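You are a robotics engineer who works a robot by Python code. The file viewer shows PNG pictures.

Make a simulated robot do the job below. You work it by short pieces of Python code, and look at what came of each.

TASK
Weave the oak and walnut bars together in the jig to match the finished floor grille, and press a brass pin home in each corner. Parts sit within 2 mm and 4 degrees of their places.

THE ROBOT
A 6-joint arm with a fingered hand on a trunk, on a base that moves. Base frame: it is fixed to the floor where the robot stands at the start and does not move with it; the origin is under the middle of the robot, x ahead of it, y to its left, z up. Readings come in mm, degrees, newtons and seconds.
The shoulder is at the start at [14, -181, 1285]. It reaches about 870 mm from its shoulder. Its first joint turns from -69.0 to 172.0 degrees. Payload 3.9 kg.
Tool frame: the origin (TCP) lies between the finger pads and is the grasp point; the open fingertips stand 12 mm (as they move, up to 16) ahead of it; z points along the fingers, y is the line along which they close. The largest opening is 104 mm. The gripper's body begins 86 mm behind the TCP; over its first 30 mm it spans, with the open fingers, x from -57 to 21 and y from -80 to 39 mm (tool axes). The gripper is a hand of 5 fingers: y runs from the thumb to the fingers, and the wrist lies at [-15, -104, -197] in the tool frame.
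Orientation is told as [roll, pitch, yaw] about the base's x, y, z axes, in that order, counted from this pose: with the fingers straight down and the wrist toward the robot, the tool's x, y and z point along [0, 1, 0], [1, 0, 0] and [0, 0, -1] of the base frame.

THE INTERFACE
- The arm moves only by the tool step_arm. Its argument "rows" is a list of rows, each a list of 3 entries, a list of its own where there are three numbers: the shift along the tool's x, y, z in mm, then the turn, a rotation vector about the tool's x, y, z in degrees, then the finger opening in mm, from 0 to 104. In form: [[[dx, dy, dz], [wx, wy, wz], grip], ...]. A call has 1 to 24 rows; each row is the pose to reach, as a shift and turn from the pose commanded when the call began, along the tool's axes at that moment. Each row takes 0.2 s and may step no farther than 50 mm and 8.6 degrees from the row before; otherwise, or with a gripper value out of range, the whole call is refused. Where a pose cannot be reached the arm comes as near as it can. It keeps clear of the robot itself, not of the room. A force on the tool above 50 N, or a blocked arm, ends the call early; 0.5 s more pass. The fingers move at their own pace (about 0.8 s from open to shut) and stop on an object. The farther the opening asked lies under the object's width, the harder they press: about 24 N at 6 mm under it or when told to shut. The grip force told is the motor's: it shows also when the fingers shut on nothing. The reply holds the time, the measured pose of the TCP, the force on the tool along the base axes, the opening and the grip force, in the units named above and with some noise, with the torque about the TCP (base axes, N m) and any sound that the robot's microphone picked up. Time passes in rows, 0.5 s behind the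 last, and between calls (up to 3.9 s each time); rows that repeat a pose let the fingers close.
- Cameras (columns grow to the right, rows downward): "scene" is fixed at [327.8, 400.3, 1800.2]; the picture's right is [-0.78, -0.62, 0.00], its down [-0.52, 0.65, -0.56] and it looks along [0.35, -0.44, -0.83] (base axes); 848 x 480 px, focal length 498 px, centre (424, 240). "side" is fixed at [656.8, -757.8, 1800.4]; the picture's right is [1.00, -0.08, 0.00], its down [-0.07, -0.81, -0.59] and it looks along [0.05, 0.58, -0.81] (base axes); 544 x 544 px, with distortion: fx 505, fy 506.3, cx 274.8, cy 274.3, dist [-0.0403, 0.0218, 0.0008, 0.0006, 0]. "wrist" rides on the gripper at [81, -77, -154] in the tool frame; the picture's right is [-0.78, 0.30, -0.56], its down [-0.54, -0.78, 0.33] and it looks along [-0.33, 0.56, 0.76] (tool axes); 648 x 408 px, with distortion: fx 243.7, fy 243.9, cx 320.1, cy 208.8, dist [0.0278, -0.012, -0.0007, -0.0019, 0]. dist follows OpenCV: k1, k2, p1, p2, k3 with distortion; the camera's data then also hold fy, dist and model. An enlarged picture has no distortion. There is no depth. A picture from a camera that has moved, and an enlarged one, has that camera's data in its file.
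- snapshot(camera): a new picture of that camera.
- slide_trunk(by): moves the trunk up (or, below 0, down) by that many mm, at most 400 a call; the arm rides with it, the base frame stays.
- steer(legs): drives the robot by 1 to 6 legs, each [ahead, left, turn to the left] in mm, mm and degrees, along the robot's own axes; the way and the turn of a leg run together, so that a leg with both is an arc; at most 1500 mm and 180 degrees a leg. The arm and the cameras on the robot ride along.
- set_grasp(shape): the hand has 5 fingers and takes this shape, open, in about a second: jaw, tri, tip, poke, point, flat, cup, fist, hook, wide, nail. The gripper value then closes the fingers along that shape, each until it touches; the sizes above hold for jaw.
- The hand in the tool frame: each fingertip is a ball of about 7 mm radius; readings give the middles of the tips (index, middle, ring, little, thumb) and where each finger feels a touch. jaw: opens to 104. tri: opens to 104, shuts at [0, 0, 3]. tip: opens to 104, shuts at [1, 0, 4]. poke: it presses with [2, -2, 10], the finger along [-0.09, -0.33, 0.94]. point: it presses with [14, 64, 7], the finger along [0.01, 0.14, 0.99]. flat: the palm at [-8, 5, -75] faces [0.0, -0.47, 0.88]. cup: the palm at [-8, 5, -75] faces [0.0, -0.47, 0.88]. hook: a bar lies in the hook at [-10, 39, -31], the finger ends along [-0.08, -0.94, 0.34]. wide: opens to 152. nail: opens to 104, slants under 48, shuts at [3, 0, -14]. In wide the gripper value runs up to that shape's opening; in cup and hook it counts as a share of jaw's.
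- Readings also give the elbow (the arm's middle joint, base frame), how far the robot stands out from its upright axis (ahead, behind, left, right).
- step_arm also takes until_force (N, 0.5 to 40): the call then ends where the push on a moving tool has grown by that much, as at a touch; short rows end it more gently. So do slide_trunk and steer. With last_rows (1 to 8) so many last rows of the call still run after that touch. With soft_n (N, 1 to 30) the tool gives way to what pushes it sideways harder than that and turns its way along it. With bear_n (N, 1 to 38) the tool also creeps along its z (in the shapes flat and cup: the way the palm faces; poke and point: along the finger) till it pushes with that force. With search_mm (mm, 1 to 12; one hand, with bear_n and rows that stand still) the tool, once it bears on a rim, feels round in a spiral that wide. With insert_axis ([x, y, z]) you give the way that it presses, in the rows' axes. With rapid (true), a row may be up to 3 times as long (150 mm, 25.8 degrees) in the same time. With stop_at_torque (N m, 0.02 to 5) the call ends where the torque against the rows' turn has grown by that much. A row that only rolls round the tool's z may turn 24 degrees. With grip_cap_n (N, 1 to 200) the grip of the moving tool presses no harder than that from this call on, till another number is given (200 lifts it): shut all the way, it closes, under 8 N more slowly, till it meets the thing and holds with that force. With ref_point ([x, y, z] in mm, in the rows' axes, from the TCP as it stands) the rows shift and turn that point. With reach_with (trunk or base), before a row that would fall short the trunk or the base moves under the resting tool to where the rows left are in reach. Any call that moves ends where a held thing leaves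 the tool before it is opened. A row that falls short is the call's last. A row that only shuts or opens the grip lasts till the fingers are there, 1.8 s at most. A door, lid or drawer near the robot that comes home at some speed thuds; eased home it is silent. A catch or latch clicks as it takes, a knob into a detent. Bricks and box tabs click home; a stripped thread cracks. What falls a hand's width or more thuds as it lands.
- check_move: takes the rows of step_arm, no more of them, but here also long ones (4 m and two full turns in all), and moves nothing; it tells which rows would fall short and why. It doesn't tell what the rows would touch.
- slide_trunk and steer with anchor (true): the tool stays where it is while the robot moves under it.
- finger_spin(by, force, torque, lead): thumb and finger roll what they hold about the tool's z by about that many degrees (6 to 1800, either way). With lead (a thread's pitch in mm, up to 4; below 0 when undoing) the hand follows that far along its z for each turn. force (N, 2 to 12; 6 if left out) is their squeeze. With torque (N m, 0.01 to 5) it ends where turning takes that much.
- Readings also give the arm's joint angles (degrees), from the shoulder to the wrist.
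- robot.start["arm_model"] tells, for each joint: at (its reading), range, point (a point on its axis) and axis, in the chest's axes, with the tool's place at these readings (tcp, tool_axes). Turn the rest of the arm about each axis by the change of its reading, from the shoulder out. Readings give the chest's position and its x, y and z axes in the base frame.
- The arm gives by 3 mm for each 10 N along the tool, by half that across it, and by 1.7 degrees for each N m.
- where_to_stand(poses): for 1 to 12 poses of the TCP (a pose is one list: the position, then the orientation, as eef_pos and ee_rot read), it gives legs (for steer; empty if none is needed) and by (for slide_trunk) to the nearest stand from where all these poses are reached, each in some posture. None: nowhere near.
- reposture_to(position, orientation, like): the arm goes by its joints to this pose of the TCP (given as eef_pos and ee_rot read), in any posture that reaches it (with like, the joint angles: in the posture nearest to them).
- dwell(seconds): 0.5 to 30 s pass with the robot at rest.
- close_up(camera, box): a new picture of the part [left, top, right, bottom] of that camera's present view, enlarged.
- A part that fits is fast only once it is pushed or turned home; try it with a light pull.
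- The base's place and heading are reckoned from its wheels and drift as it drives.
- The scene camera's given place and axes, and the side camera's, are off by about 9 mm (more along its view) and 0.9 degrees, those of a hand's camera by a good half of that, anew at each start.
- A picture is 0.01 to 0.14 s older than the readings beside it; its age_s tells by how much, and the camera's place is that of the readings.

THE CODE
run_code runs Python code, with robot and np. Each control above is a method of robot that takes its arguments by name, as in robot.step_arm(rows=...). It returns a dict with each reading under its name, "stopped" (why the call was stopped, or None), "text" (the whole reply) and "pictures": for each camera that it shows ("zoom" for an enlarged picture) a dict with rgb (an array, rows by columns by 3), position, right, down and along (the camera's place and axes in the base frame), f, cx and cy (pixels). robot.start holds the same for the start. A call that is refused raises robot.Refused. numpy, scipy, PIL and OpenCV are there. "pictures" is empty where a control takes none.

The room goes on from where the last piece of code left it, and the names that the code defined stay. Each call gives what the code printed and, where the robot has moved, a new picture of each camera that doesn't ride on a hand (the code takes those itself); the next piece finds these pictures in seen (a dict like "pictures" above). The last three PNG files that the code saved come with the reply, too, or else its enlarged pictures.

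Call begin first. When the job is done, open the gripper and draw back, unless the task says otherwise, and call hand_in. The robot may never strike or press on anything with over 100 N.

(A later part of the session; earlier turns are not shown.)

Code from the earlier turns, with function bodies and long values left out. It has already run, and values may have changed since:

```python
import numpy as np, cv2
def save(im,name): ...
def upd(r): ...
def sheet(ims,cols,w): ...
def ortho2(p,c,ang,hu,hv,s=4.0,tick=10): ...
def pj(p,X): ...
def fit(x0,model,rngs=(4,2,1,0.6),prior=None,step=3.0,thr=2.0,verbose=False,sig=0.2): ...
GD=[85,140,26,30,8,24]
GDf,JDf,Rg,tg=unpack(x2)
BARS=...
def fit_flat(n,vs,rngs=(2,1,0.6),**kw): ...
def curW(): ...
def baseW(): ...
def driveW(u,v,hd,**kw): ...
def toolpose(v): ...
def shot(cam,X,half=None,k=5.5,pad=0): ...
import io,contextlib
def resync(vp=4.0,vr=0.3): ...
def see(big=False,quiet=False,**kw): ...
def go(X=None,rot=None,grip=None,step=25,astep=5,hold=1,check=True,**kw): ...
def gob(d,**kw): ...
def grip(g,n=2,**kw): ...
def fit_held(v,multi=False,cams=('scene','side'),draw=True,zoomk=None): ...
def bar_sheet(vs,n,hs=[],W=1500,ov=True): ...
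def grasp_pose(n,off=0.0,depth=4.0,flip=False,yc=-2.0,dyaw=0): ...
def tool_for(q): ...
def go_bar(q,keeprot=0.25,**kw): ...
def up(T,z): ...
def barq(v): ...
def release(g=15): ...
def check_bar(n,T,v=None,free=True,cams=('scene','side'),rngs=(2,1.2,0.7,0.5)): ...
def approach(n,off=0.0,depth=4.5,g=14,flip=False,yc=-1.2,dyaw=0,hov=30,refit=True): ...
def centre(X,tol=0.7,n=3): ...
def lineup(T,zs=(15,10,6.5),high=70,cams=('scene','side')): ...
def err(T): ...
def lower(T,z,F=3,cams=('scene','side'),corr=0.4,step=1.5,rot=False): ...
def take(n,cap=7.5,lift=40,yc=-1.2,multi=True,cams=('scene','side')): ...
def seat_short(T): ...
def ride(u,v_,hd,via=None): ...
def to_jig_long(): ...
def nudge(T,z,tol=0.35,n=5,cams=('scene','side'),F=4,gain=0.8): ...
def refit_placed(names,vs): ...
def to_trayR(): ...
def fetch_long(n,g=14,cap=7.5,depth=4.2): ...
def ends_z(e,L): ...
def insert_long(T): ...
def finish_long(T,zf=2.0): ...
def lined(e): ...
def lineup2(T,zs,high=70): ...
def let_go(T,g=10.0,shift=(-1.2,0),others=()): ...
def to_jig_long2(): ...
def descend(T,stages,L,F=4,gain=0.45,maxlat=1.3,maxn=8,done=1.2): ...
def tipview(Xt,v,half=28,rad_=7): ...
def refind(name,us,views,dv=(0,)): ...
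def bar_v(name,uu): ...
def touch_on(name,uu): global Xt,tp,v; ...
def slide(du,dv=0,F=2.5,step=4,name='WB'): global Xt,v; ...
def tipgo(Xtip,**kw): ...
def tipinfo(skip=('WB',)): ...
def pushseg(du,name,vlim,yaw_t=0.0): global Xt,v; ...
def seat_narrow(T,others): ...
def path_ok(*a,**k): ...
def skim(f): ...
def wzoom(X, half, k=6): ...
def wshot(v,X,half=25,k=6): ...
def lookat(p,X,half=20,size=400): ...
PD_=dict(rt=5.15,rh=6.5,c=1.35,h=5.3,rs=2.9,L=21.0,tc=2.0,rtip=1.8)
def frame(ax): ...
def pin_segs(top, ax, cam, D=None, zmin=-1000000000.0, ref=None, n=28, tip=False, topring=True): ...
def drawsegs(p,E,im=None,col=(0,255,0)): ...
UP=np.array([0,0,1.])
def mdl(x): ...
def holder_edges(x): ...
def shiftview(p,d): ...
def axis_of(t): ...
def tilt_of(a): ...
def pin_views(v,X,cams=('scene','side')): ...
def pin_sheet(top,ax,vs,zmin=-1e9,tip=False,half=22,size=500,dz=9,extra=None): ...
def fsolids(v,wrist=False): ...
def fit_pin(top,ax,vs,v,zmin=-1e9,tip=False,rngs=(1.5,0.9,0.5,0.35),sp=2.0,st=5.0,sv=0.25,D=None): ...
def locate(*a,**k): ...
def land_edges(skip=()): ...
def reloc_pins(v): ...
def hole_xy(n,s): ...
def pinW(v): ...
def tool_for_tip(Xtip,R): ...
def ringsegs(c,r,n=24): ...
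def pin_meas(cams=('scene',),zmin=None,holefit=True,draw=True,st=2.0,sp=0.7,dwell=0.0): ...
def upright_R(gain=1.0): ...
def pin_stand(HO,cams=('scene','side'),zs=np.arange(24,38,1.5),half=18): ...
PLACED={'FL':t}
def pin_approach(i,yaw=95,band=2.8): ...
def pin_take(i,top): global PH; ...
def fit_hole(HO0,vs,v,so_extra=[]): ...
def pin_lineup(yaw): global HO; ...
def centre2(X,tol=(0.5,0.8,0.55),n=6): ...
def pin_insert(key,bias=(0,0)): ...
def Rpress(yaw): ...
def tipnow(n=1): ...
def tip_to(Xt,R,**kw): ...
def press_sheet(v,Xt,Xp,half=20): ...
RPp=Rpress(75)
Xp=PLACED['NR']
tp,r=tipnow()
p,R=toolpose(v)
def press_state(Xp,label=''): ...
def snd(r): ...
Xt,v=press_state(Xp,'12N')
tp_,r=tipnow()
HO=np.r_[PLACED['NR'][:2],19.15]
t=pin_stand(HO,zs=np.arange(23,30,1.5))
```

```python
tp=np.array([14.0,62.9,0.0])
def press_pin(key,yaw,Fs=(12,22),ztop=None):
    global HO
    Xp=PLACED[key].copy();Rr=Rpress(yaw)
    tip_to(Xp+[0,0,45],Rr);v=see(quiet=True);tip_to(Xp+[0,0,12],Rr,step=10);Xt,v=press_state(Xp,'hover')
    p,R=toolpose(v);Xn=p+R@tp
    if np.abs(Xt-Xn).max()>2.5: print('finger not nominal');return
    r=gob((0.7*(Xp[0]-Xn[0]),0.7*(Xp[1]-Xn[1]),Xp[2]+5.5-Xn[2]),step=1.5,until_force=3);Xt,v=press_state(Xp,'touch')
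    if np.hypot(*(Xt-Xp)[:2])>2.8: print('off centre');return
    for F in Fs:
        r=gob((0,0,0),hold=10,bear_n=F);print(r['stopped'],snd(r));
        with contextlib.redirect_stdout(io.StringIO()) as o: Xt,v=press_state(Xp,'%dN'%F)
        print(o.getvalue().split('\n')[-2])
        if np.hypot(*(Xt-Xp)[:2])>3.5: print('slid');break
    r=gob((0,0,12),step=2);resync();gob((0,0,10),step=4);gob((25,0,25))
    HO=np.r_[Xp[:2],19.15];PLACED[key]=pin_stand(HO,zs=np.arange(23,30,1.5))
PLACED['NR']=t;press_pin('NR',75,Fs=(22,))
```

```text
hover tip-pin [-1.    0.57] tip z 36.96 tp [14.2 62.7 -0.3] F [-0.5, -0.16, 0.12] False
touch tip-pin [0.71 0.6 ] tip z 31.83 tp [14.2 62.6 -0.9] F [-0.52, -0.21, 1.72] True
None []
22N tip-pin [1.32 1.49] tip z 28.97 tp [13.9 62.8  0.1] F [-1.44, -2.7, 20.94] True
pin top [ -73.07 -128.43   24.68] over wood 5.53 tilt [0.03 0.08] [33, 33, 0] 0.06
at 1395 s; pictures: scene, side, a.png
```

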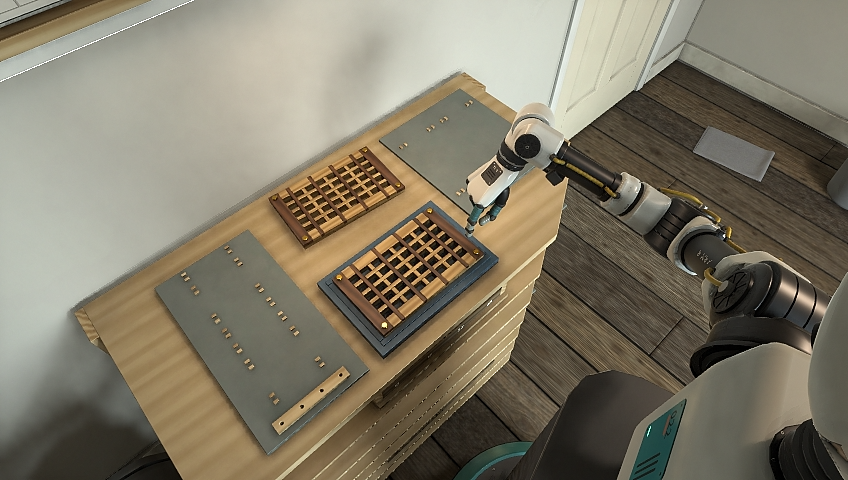

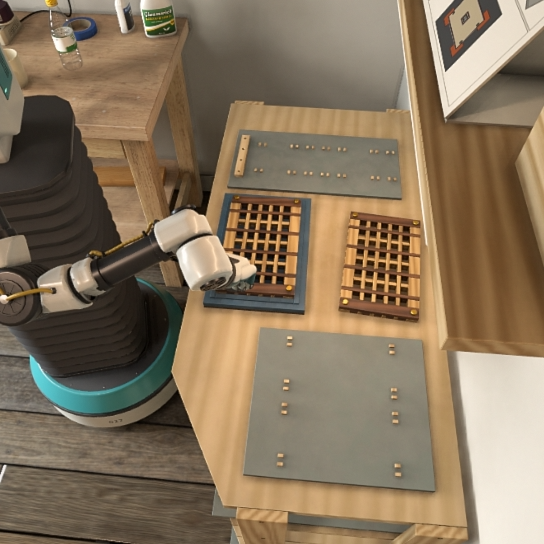

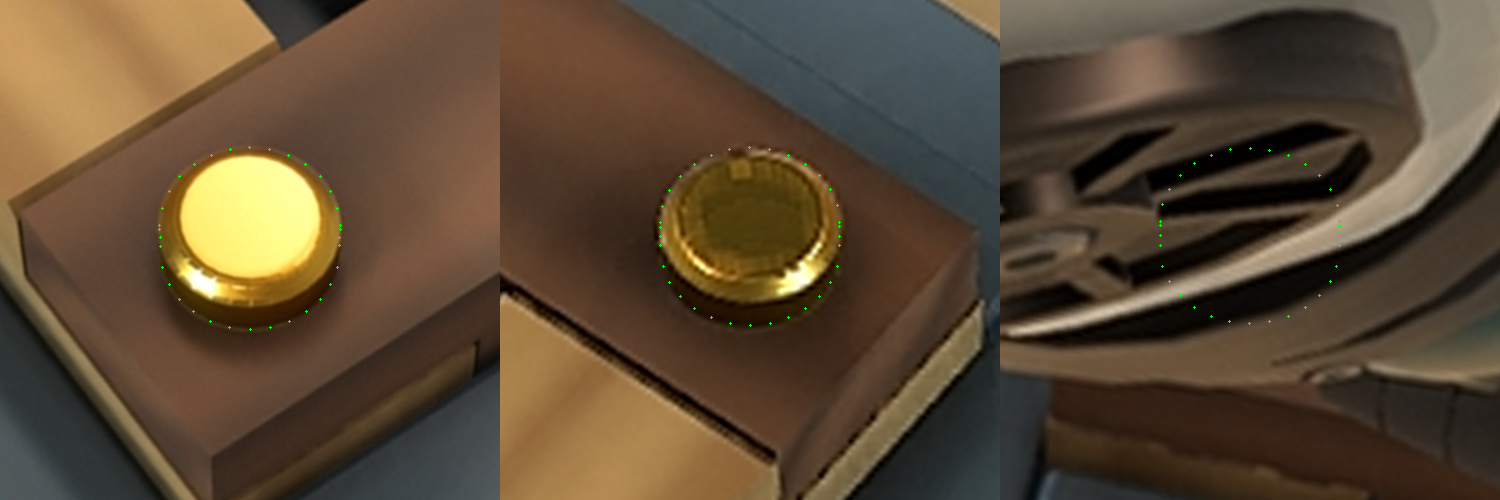

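```python
gob((0,0,50));go([20,-190,135],Rpress(60));v=ride(-577,82,24);press_pin('FR',60)
```

```text
base [152.3, 147.5, 12.3] None
w 0.1 gf 0.2 F [-1.2, 1.2, -0.1] tips [14.3, 61.7, -0.4] [16.8, 30.6, -27.7] [] None
coarse [787.7  -0.2  -1.5  -2. ] second [550.6  -0.5  24.   -2. ]
tool [  54.08 -109.7   134.15] [-0.53  8.1  67.79] shift [1.41 1.96 0.01] n 3447 med 0.16 tilt [ 0.08 -0.06]
baseW [-573.11   77.99   23.99]
hover tip-pin [-0.2  -0.94] tip z 41.89 tp [14.3 61.7 -0.4] F [-0.05, -0.13, -0.14] False
GO: stopped in row 6: the force on the tool changed by as much as was asked; the commanded pose now lies on the row's line, as far along as the tool got []
touch tip-pin [ 1.35 -0.37] tip z 33.82 tp [13.8 63.4  0.7] F [-0.72, 0.44, 0.78] True
None []
12N tip-pin [ 1.21 -1.87] tip z 30.86 tp [13.2 61.9 -0.3] F [-2.1, -2.87, 12.15] True
None []
22N tip-pin [2.2  1.49] tip z 29.52 tp [14.2 62.7 -1.2] F [-2.53, -1.49, 22.93] True
  (cmd off by [-0.77 -1.03 -4.54] )
pin top [  73.45 -128.41   24.48] over wood 5.33 tilt [-0.    0.03] [34, 33, 0] 0.08
at 1420 s; pictures: scene, side, a.png
```

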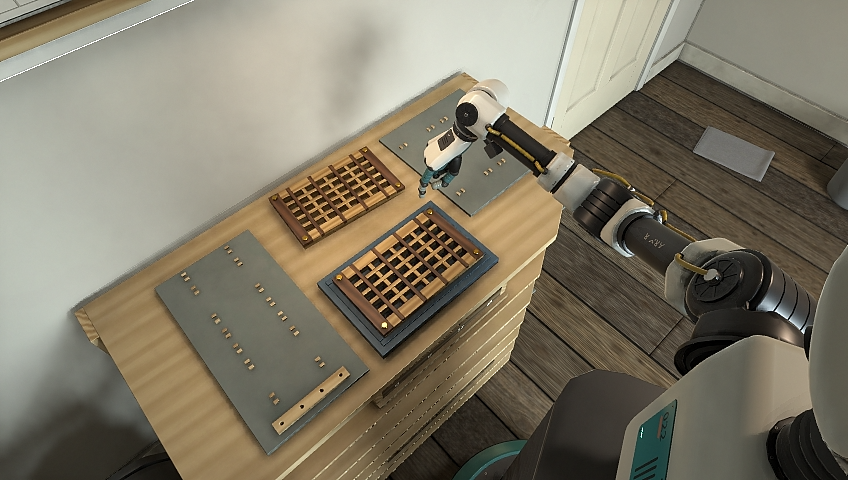

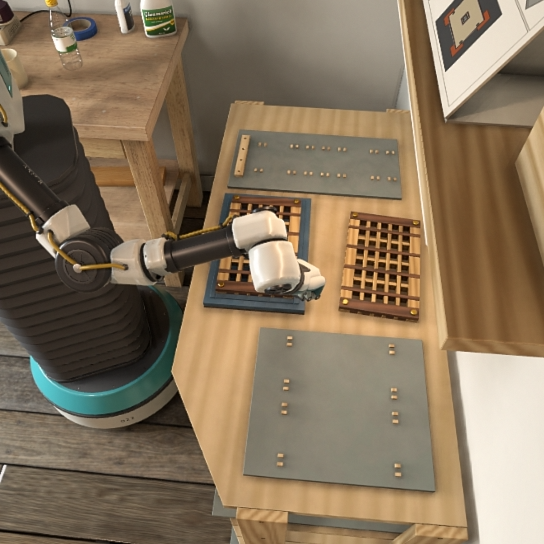

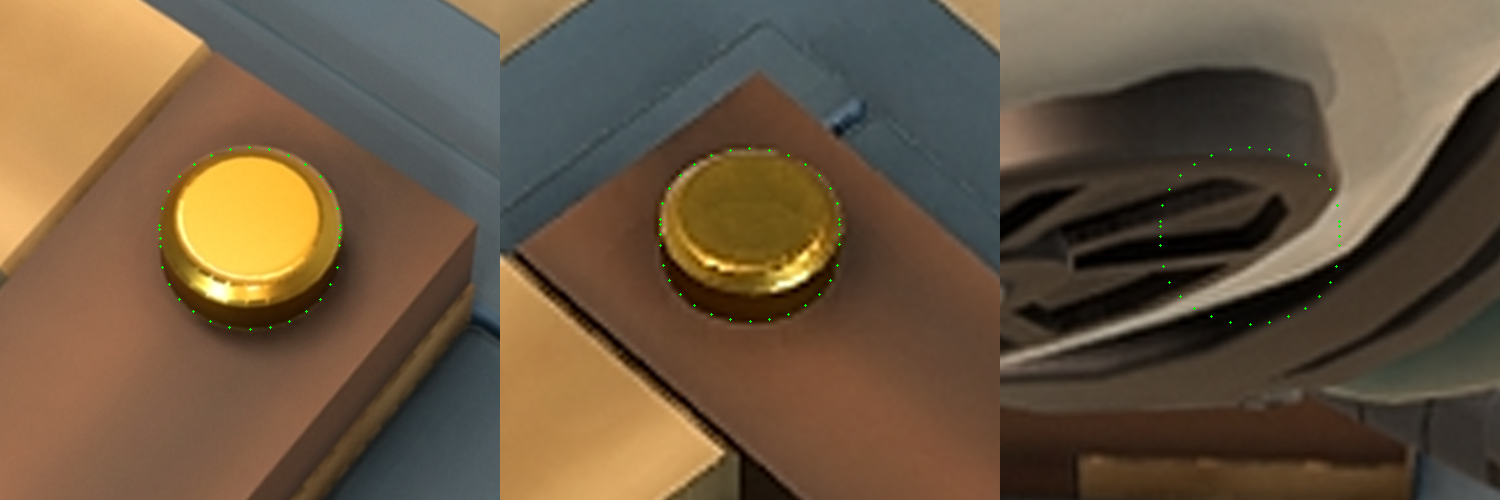

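```python
gob((0,0,50));go([40,-120,135],Rpress(52));v=ride(-577,82,40);press_pin('FL',65)
```

```text
base [145.9, 155.7, 27.4] None
w 0.0 gf 0.1 F [0.6, 0.3, 0.4] tips [13.9, 62.2, 0.3] [16.8, 30.6, -27.7] [] None
coarse [852.8  -0.8   0.   -6.5] second [587.1  -1.   26.   -8. ]
tool [ 67.7   57.39 135.2 ] [-0.73  8.03 67.58] shift [-0.27  7.33 -1.19] n 3496 med 0.20 tilt [ 0.05 -0.06]
baseW [-583.04   83.17   39.98]
hover tip-pin [ 0.37 -0.99] tip z 40.84 tp [13.9 62.2  0.3] F [-0.06, -0.35, -0.31] False
touch tip-pin [0.04 0.02] tip z 34.96 tp [13.7 62.4 -0.2] F [-0.37, -0.3, 0.01] False
None []
12N tip-pin [1.82 2.58] tip z 28.34 tp [13.1 64.1 -0.3] F [-1.88, -1.9, 9.58] True
None []
22N tip-pin [0.94 2.49] tip z 27.76 tp [14.1 62.2  0.3] F [-2.96, -2.89, 22.41] True
  (cmd off by [-0.76 -1.25 -4.16] )
pin top [ 73.58 127.53  24.64] over wood 5.49 tilt [-0.05  0.01] [33, 34, 0] 0.08
at 1443 s; pictures: scene, side, a.png
```

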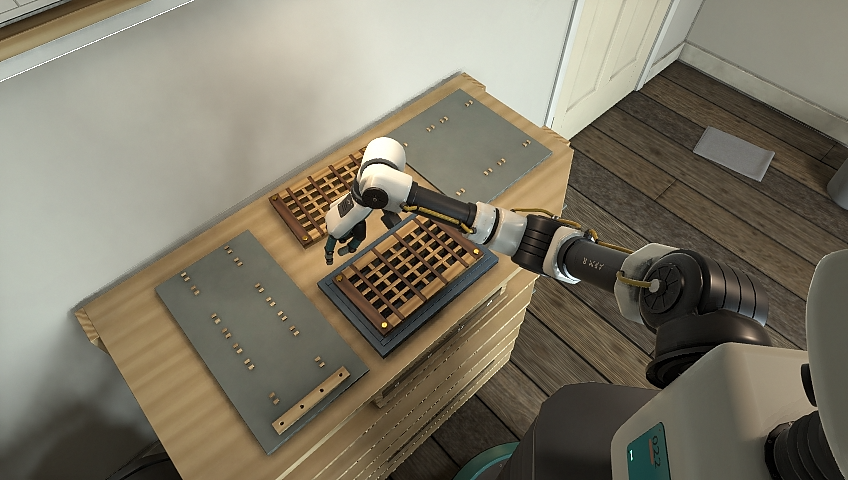

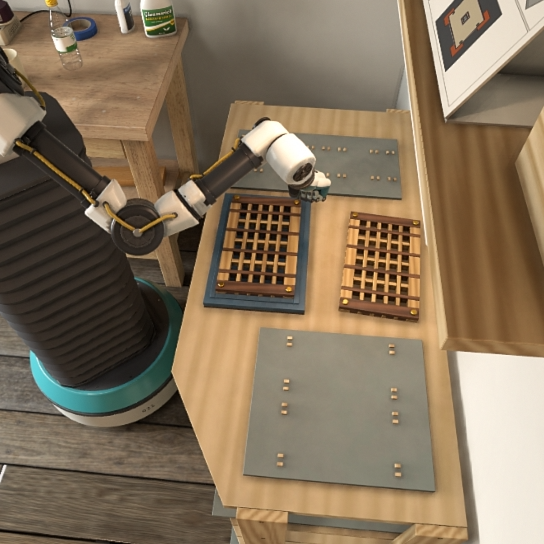

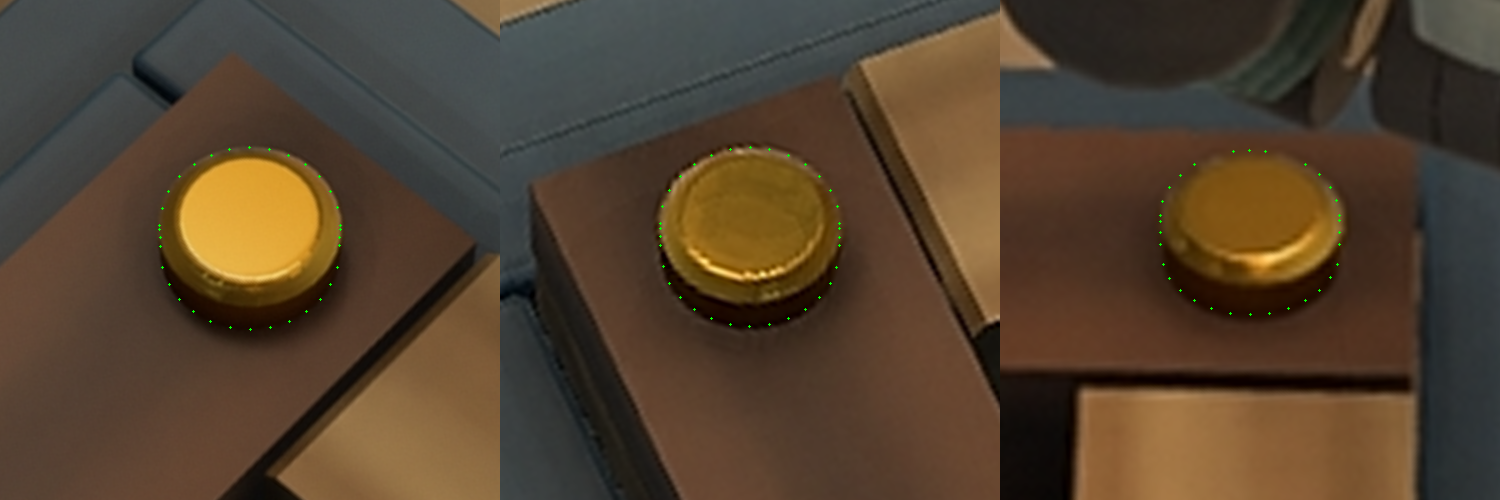

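```python
gob((0,0,50));go([0,100,135],Rpress(92));v=ride(-577,82,37);press_pin('NL',90)
```

```text
base [156.2, 151.3, 24.5] None
w 0.0 gf 0.1 F [0.1, 0.3, 0.2] tips [14.2, 62.7, -0.3] [16.8, 30.6, -27.7] [] None
coarse [805.5   0.   -0.5   0.5] second [568.4   0.5 -26.    0. ]
tool [  6.16  69.86 135.29] [-0.59  8.36 89.25] shift [ 1.13 -0.44 -1.58] n 3089 med 0.17 tilt [-0.05  0.01]
baseW [-570.99   80.73   37.05]
hover tip-pin [ 0.32 -0.38] tip z 40.86 tp [14.2 62.7 -0.3] F [-0.57, 0.01, 0.01] False
touch tip-pin [-0.48  0.71] tip z 35.96 tp [14.3 63.1 -1.1] F [0.18, -0.14, 0.38] False
None []
12N tip-pin [-0.49  2.74] tip z 28.06 tp [14.  63.4  0.1] F [-1.14, -2.18, 12.63] True
None []
22N tip-pin [0.37 3.35] tip z 26.46 tp [13.4 63.2  0.7] F [-0.51, -5.23, 22.78] True
  (cmd off by [ 0.89 -2.12 -1.61] )
pin top [-72.97 127.76  24.4 ] over wood 5.25 tilt [ 0.01 -0.07] [34, 33, 24] 0.11
at 1466 s; pictures: scene, side, a.png
```

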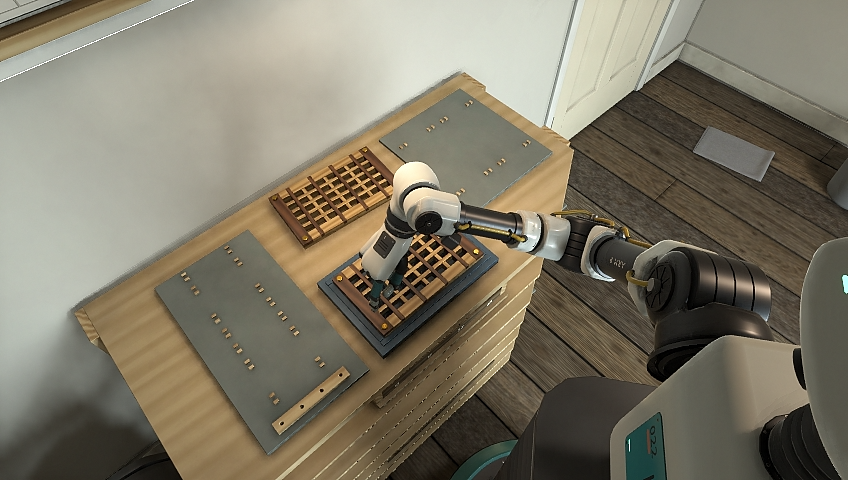

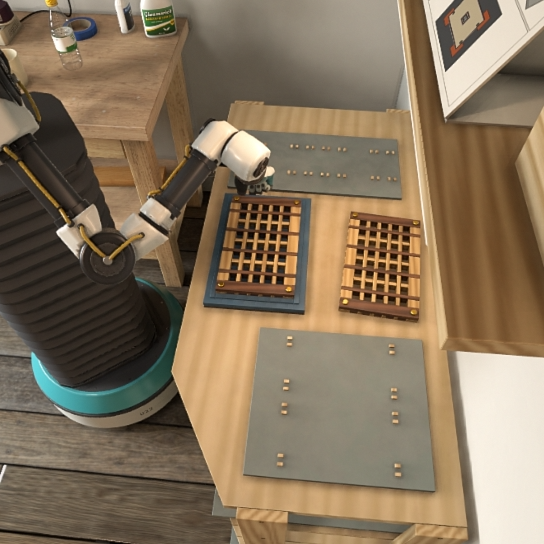

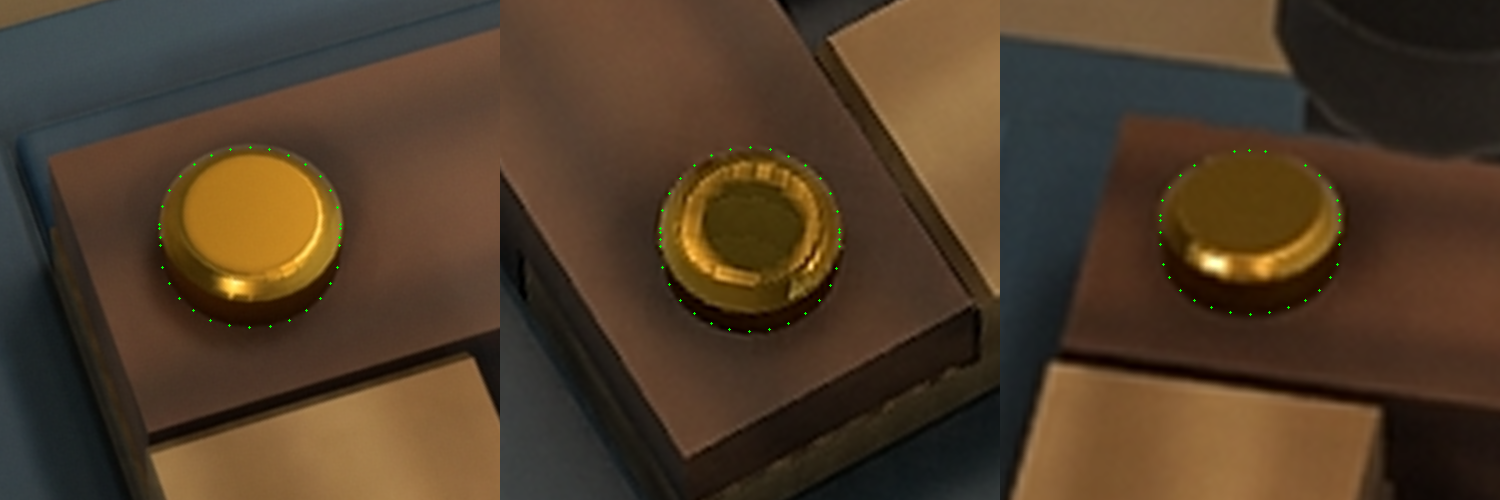

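```python
gob((0,0,60));go([-30,110,170],[0,0,75]);r=upd(robot.set_grasp(shape='jaw'));r=grip(104,n=2)
r=driveW(-585,80,72);resync();print(curW()[0],baseW())
box=np.array([[-100,-160,0],[375,160,25.],[-100,160,0],[375,-170,25]])
sF=shot('scene',box,k=6);dF=shot('side',box,k=6)
print(GD if len(str(GD))<600 else '',Rg,tg)
ims=[ortho2(p_,np.array(c_),an_,150,95,s=3.8,tick=20) for p_ in (sF,) for c_,an_ in (([0,0,19.2],90),([280.7,-16.7,0.0],90))]
save(np.hstack(ims),'a')
```

```text
base [145.3, 155.2, 58.0] None
[-151.08  401.66  169.06] [-583.14   82.68   70.51]
[85, 140, 26, 30, 8, 24] [[ 1.    0.09  0.  ]
 [-0.09  1.    0.  ]
 [ 0.    0.    1.  ]] [280.69 -16.69   0.16]
at 1475 s; pictures: scene, side, a.png
```

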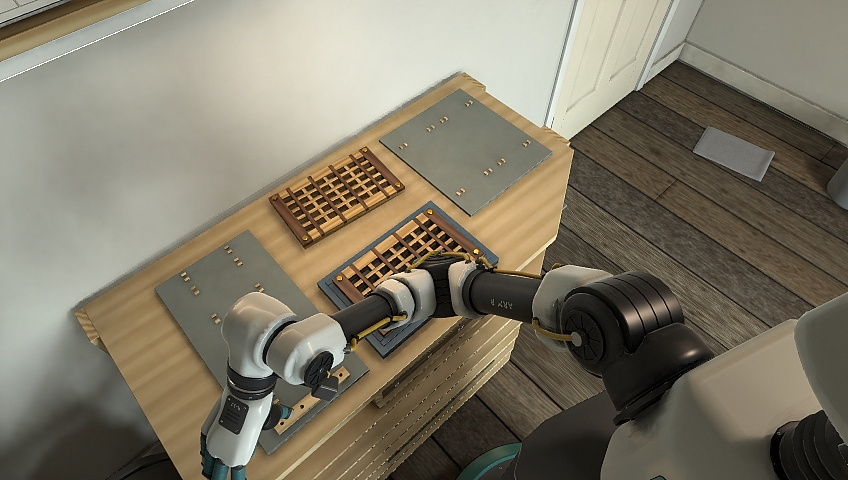

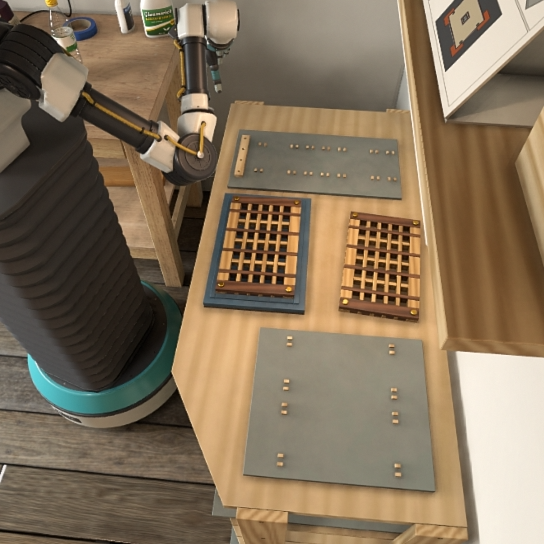

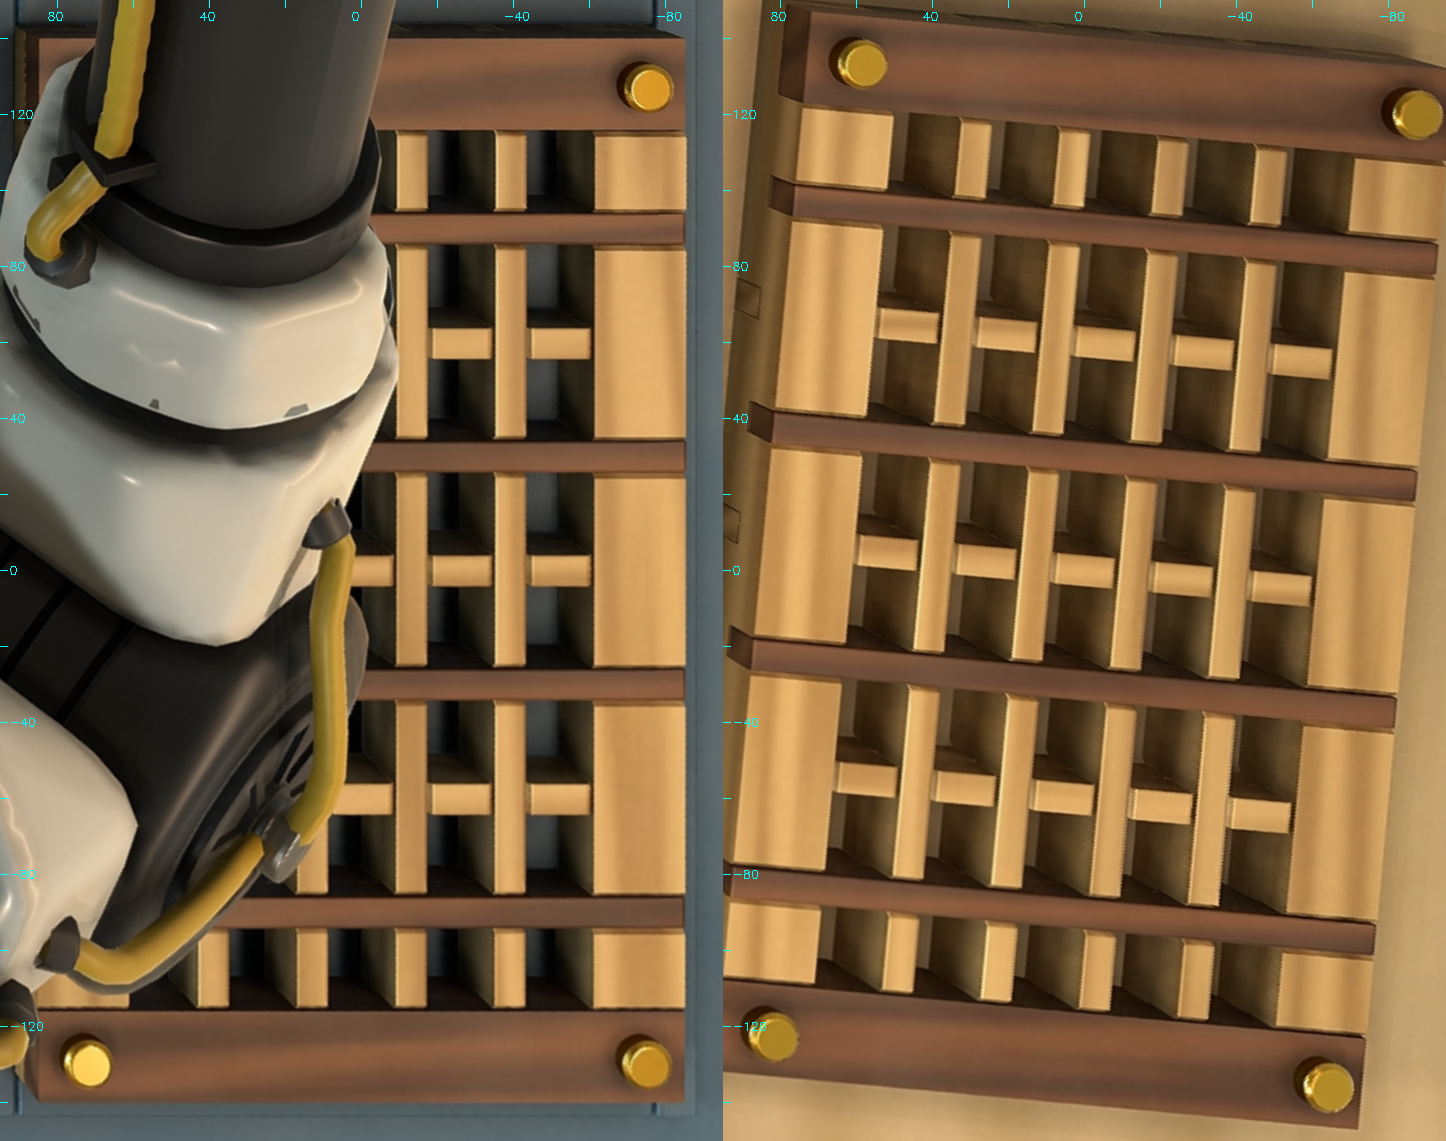

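```python
r=driveW(-585,80,20);resync();print(r['stopped'],curW()[0],baseW())
r=driveW(-690,0,12);resync();print(r['stopped'],curW()[0],baseW())
sF=shot('scene',box,k=6);dF=shot('side',box,k=6)
ga_=np.degrees(np.arctan2(Rg[1,0],Rg[0,0]));print(ga_)
for nm,p_ in (('a',sF),('b',dF)):
    save(np.hstack([ortho2(p_,np.array(c_),an_,150,95,s=3.8,tick=20) for c_,an_ in (([0,0,19.2],90),([280.7,-16.7,0.16],90+ga_))]),nm)
```

```text
base [140.3, 152.8, 9.4] None
None [-58.9  -35.86 168.96] [-587.5    79.25   21.91]
base [22.9, 97.8, -0.5] None
None [-188.85 -201.75  169.06] [-690.19    0.12   12.01]
-5.21586256581191
at 1484 s; pictures: scene, side, a.png, b.png
```

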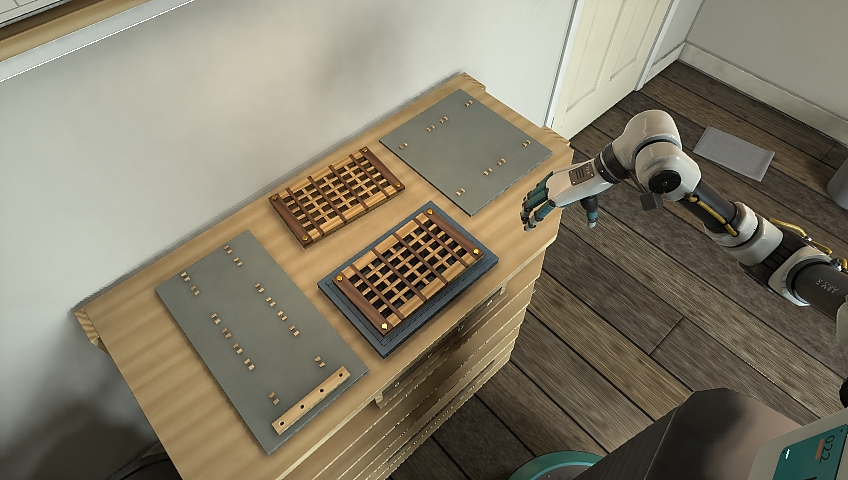

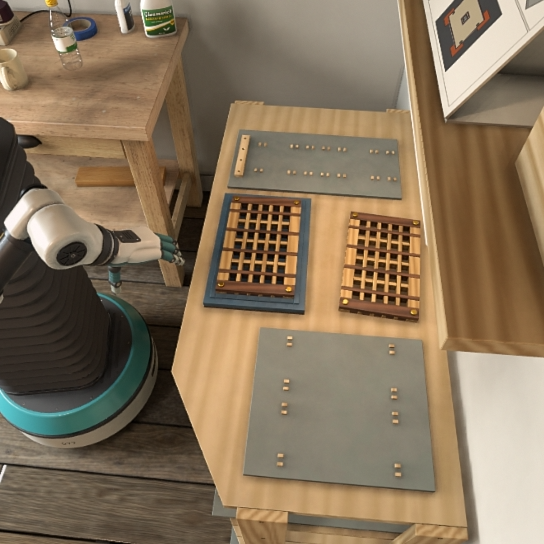

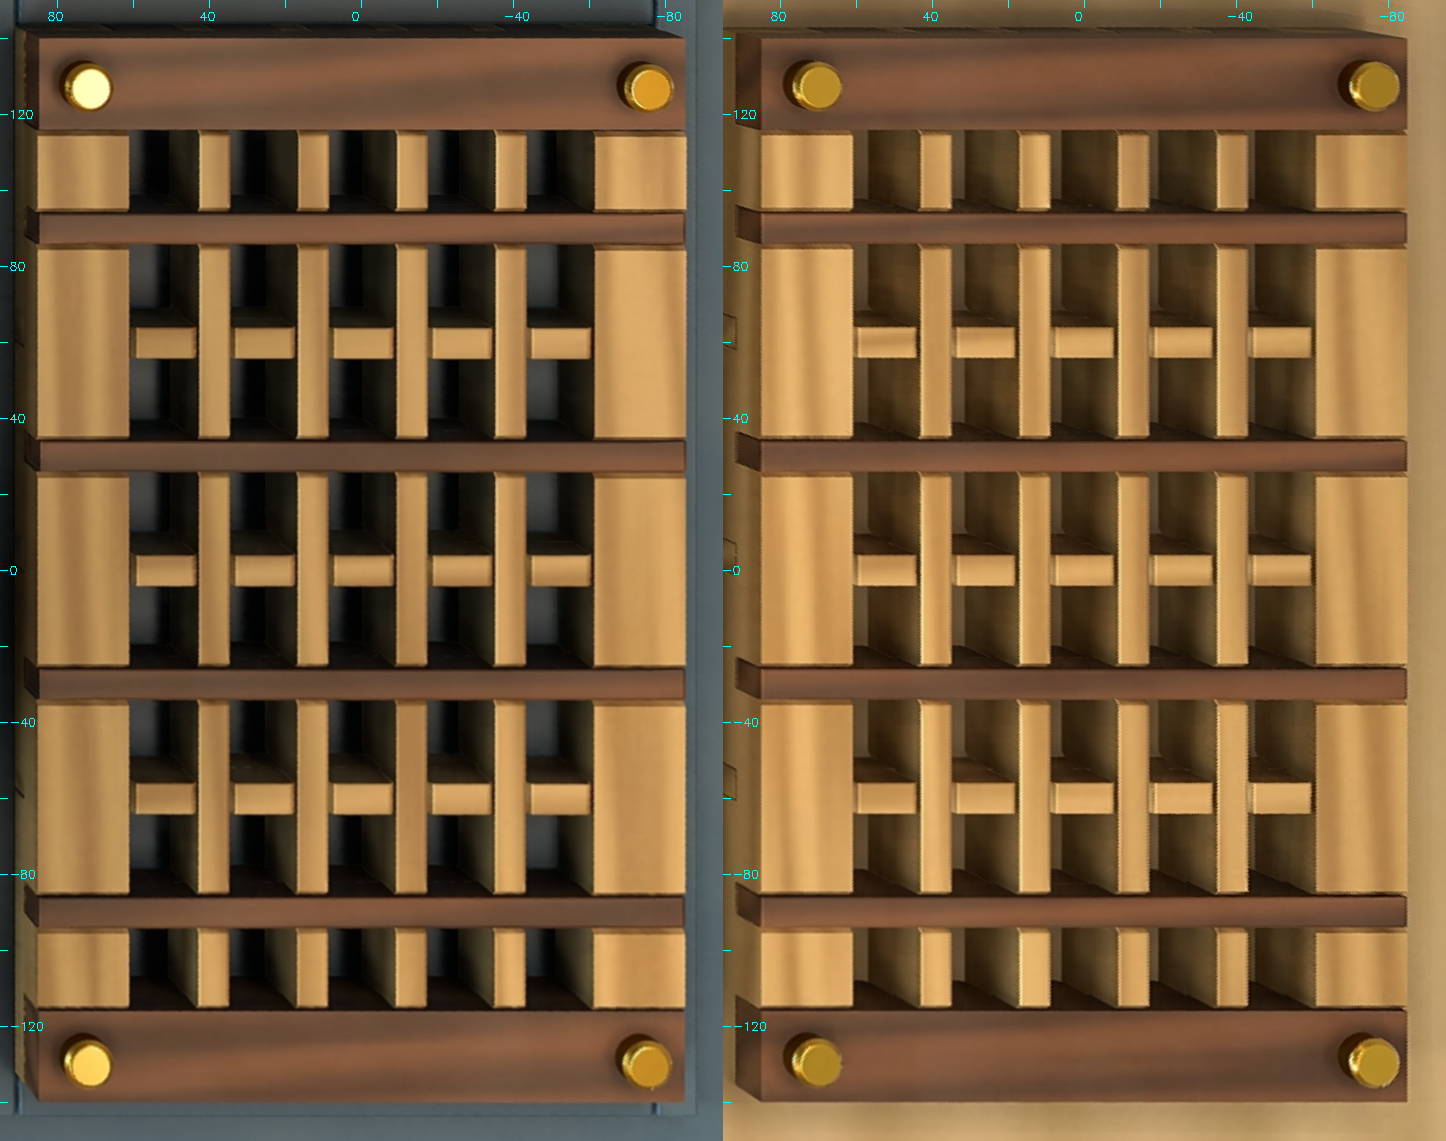

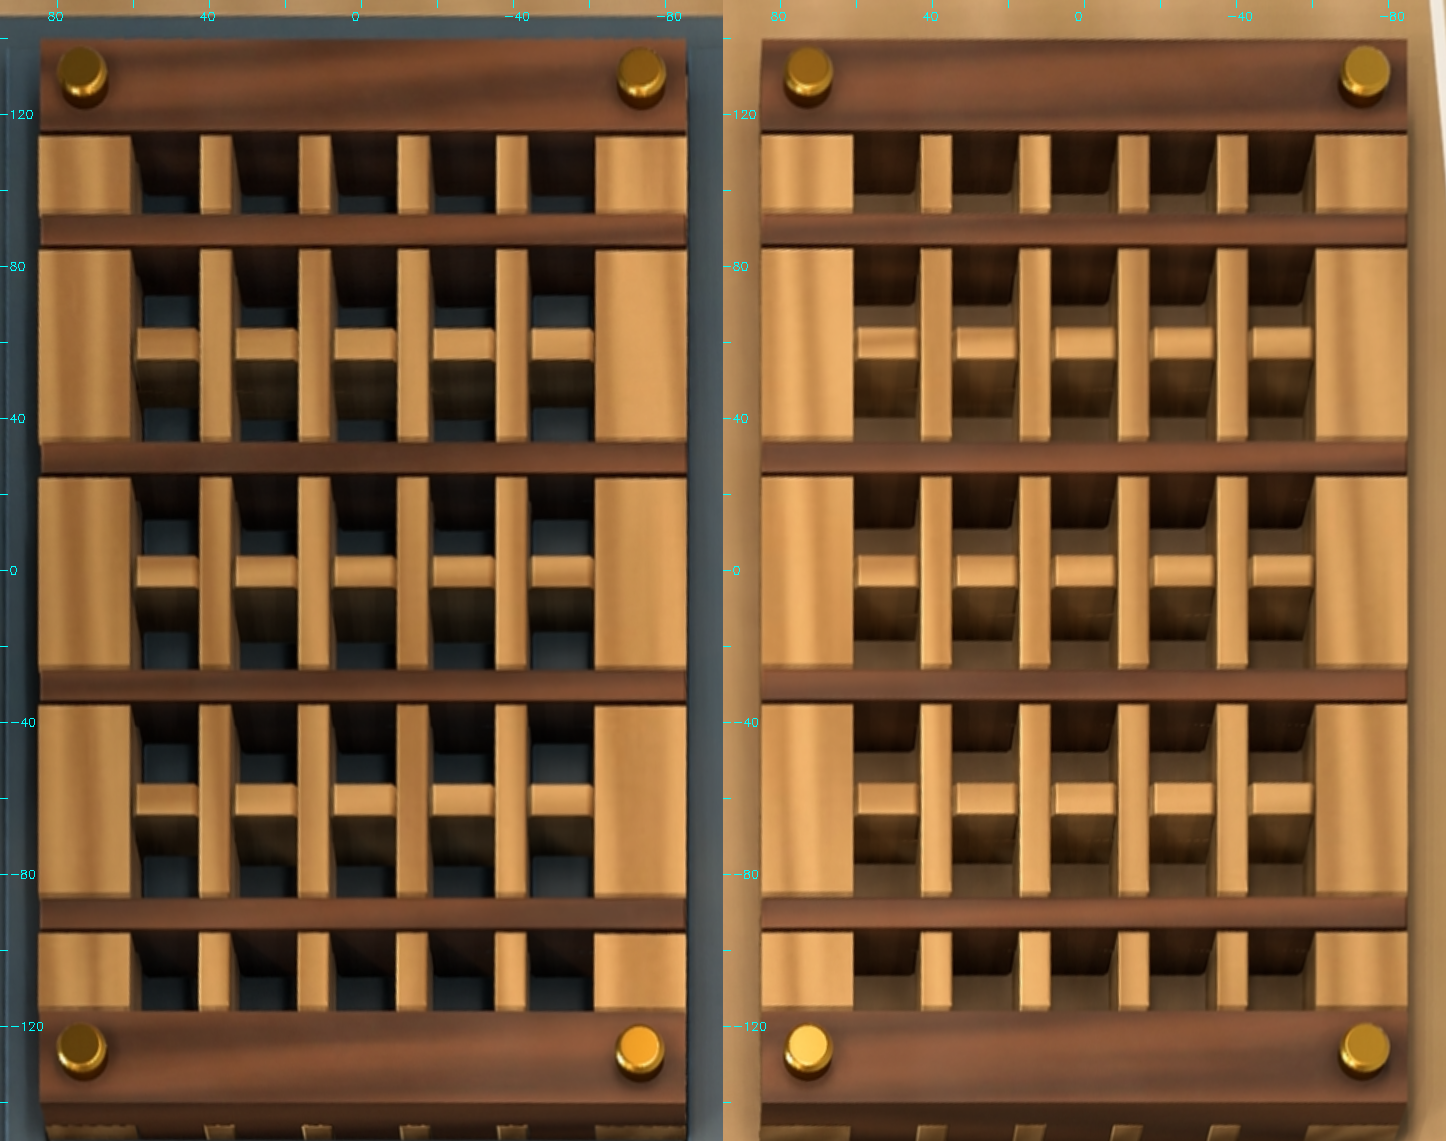

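```python
upd(robot.dwell(seconds=5));sF=shot('scene',box,k=6);dF=shot('side',box,k=6)
for n in BARS:
    q,inf=fit_flat(n,[sF,dF],rngs=(1.2,0.8,0.5));print(n,np.round(q[:4],2),inf['n'],round(inf['med'],2))
ims=[]
for lab,cs in (('new',[np.array([a_,b_,19.2]) for a_ in (73.3,-73) for b_ in (127.8,-128.2)]),('ref',[tg+Rg@np.array([a_,b_,0]) for a_ in (73,-73) for b_ in (128,-128)])):
    for c_ in cs:
        x0=c_+[0,0,5.0]
        x,inf=fit(x0,lambda x:[(p_,pin_segs(x,UP,p_['position'],zmin=c_[2]-1,ref=(x0,UP),topring=False,D=dict(PD_,L=6.9,tc=0.0))[:34],[]) for p_ in (sF,dF)],(1.2,0.8,0.5,0.35),prior=lambda x:(x-x0)/2,sig=0.12)
        print(lab,np.round(x,2),'top over wood',round(x[2]-c_[2],2),inf['n'],round(inf['med'],2));ims.append(lookat(dF,c_+[0,0,2],16,370)['rgb'])
save(sheet(ims,4,370),'a')
```

```text
O1 [ 0.35 -0.14  0.15 -0.03] 316 0.1
O2 [  0.32 -60.21   0.18  -0.08] 300 0.09
O3 [ 0.2  59.72  0.13 -0.08] 315 0.11
WA [  0.21 -90.22   0.26   0.04] 474 0.09
WB [ 0.5  29.76  0.27 -0.04] 474 0.09
WC [  0.35 -30.19   0.26  -0.03] 473 0.07
WD [ 0.55 89.79  0.22  0.01] 480 0.11
E1 [   0.25 -128.03    0.18   -0.04] 571 0.06
E2 [  0.34 128.     0.03  -0.01] 610 0.06
N1 [ 39.28  -0.14   0.03 -90.1 ] 587 0.07
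N2 [ 13.35  -0.09  -0.09 -90.1 ] 577 0.07
N3 [-12.66  -0.02  -0.09 -90.1 ] 560 0.07
N4 [-38.66   0.28  -0.03 -90.11] 560 0.09
L1 [ 73.43  -0.25   0.09 -90.09] 774 0.09
L2 [-73.04  -0.12   0.14 -90.02] 748 0.12
new [ 73.61 127.62  24.17] top over wood 4.97 66 0.08
new [  73.25 -128.3    24.09] top over wood 4.89 66 0.11
new [-73.   127.81  24.06] top over wood 4.86 66 0.1
new [ -73.05 -128.04   24.14] top over wood 4.94 65 0.11
ref [365.17 104.12   5.16] top over wood 5.0 62 0.06
ref [ 341.82 -150.78    5.26] top over wood 5.1 62 0.06
ref [219.79 117.48   4.96] top over wood 4.8 66 0.14
ref [ 196.45 -137.54    5.09] top over wood 4.93 66 0.1
at 1493 s; pictures: scene, side, a.png
```

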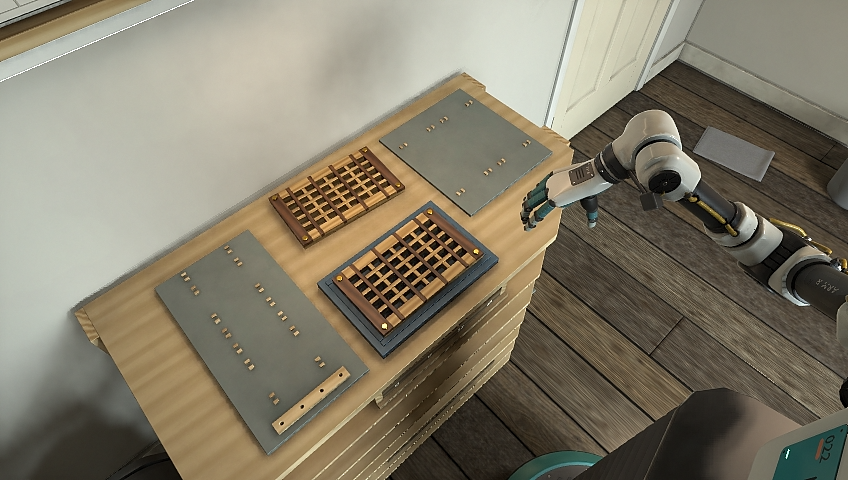

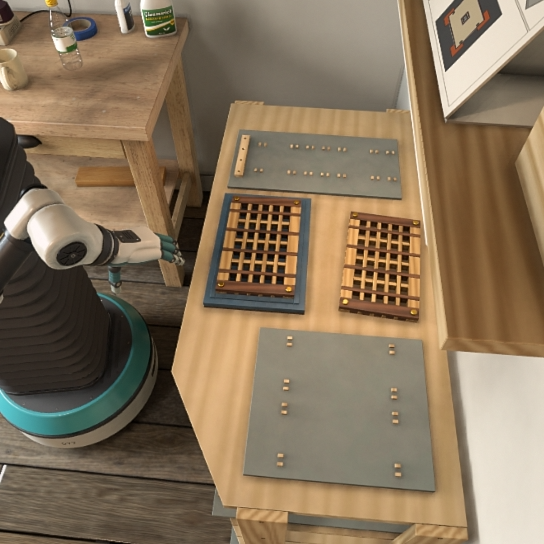

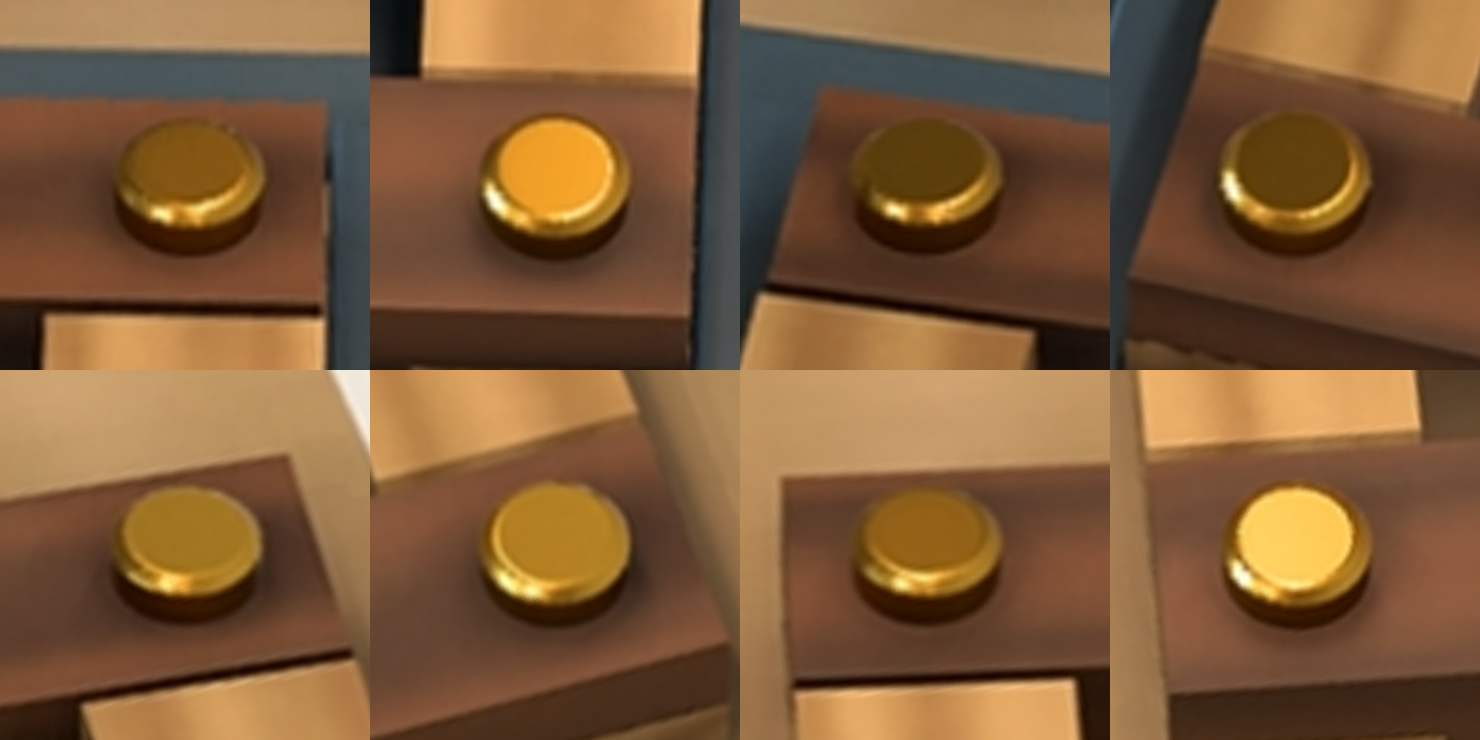

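Request:
hand_in()

```text
Handed in.
```

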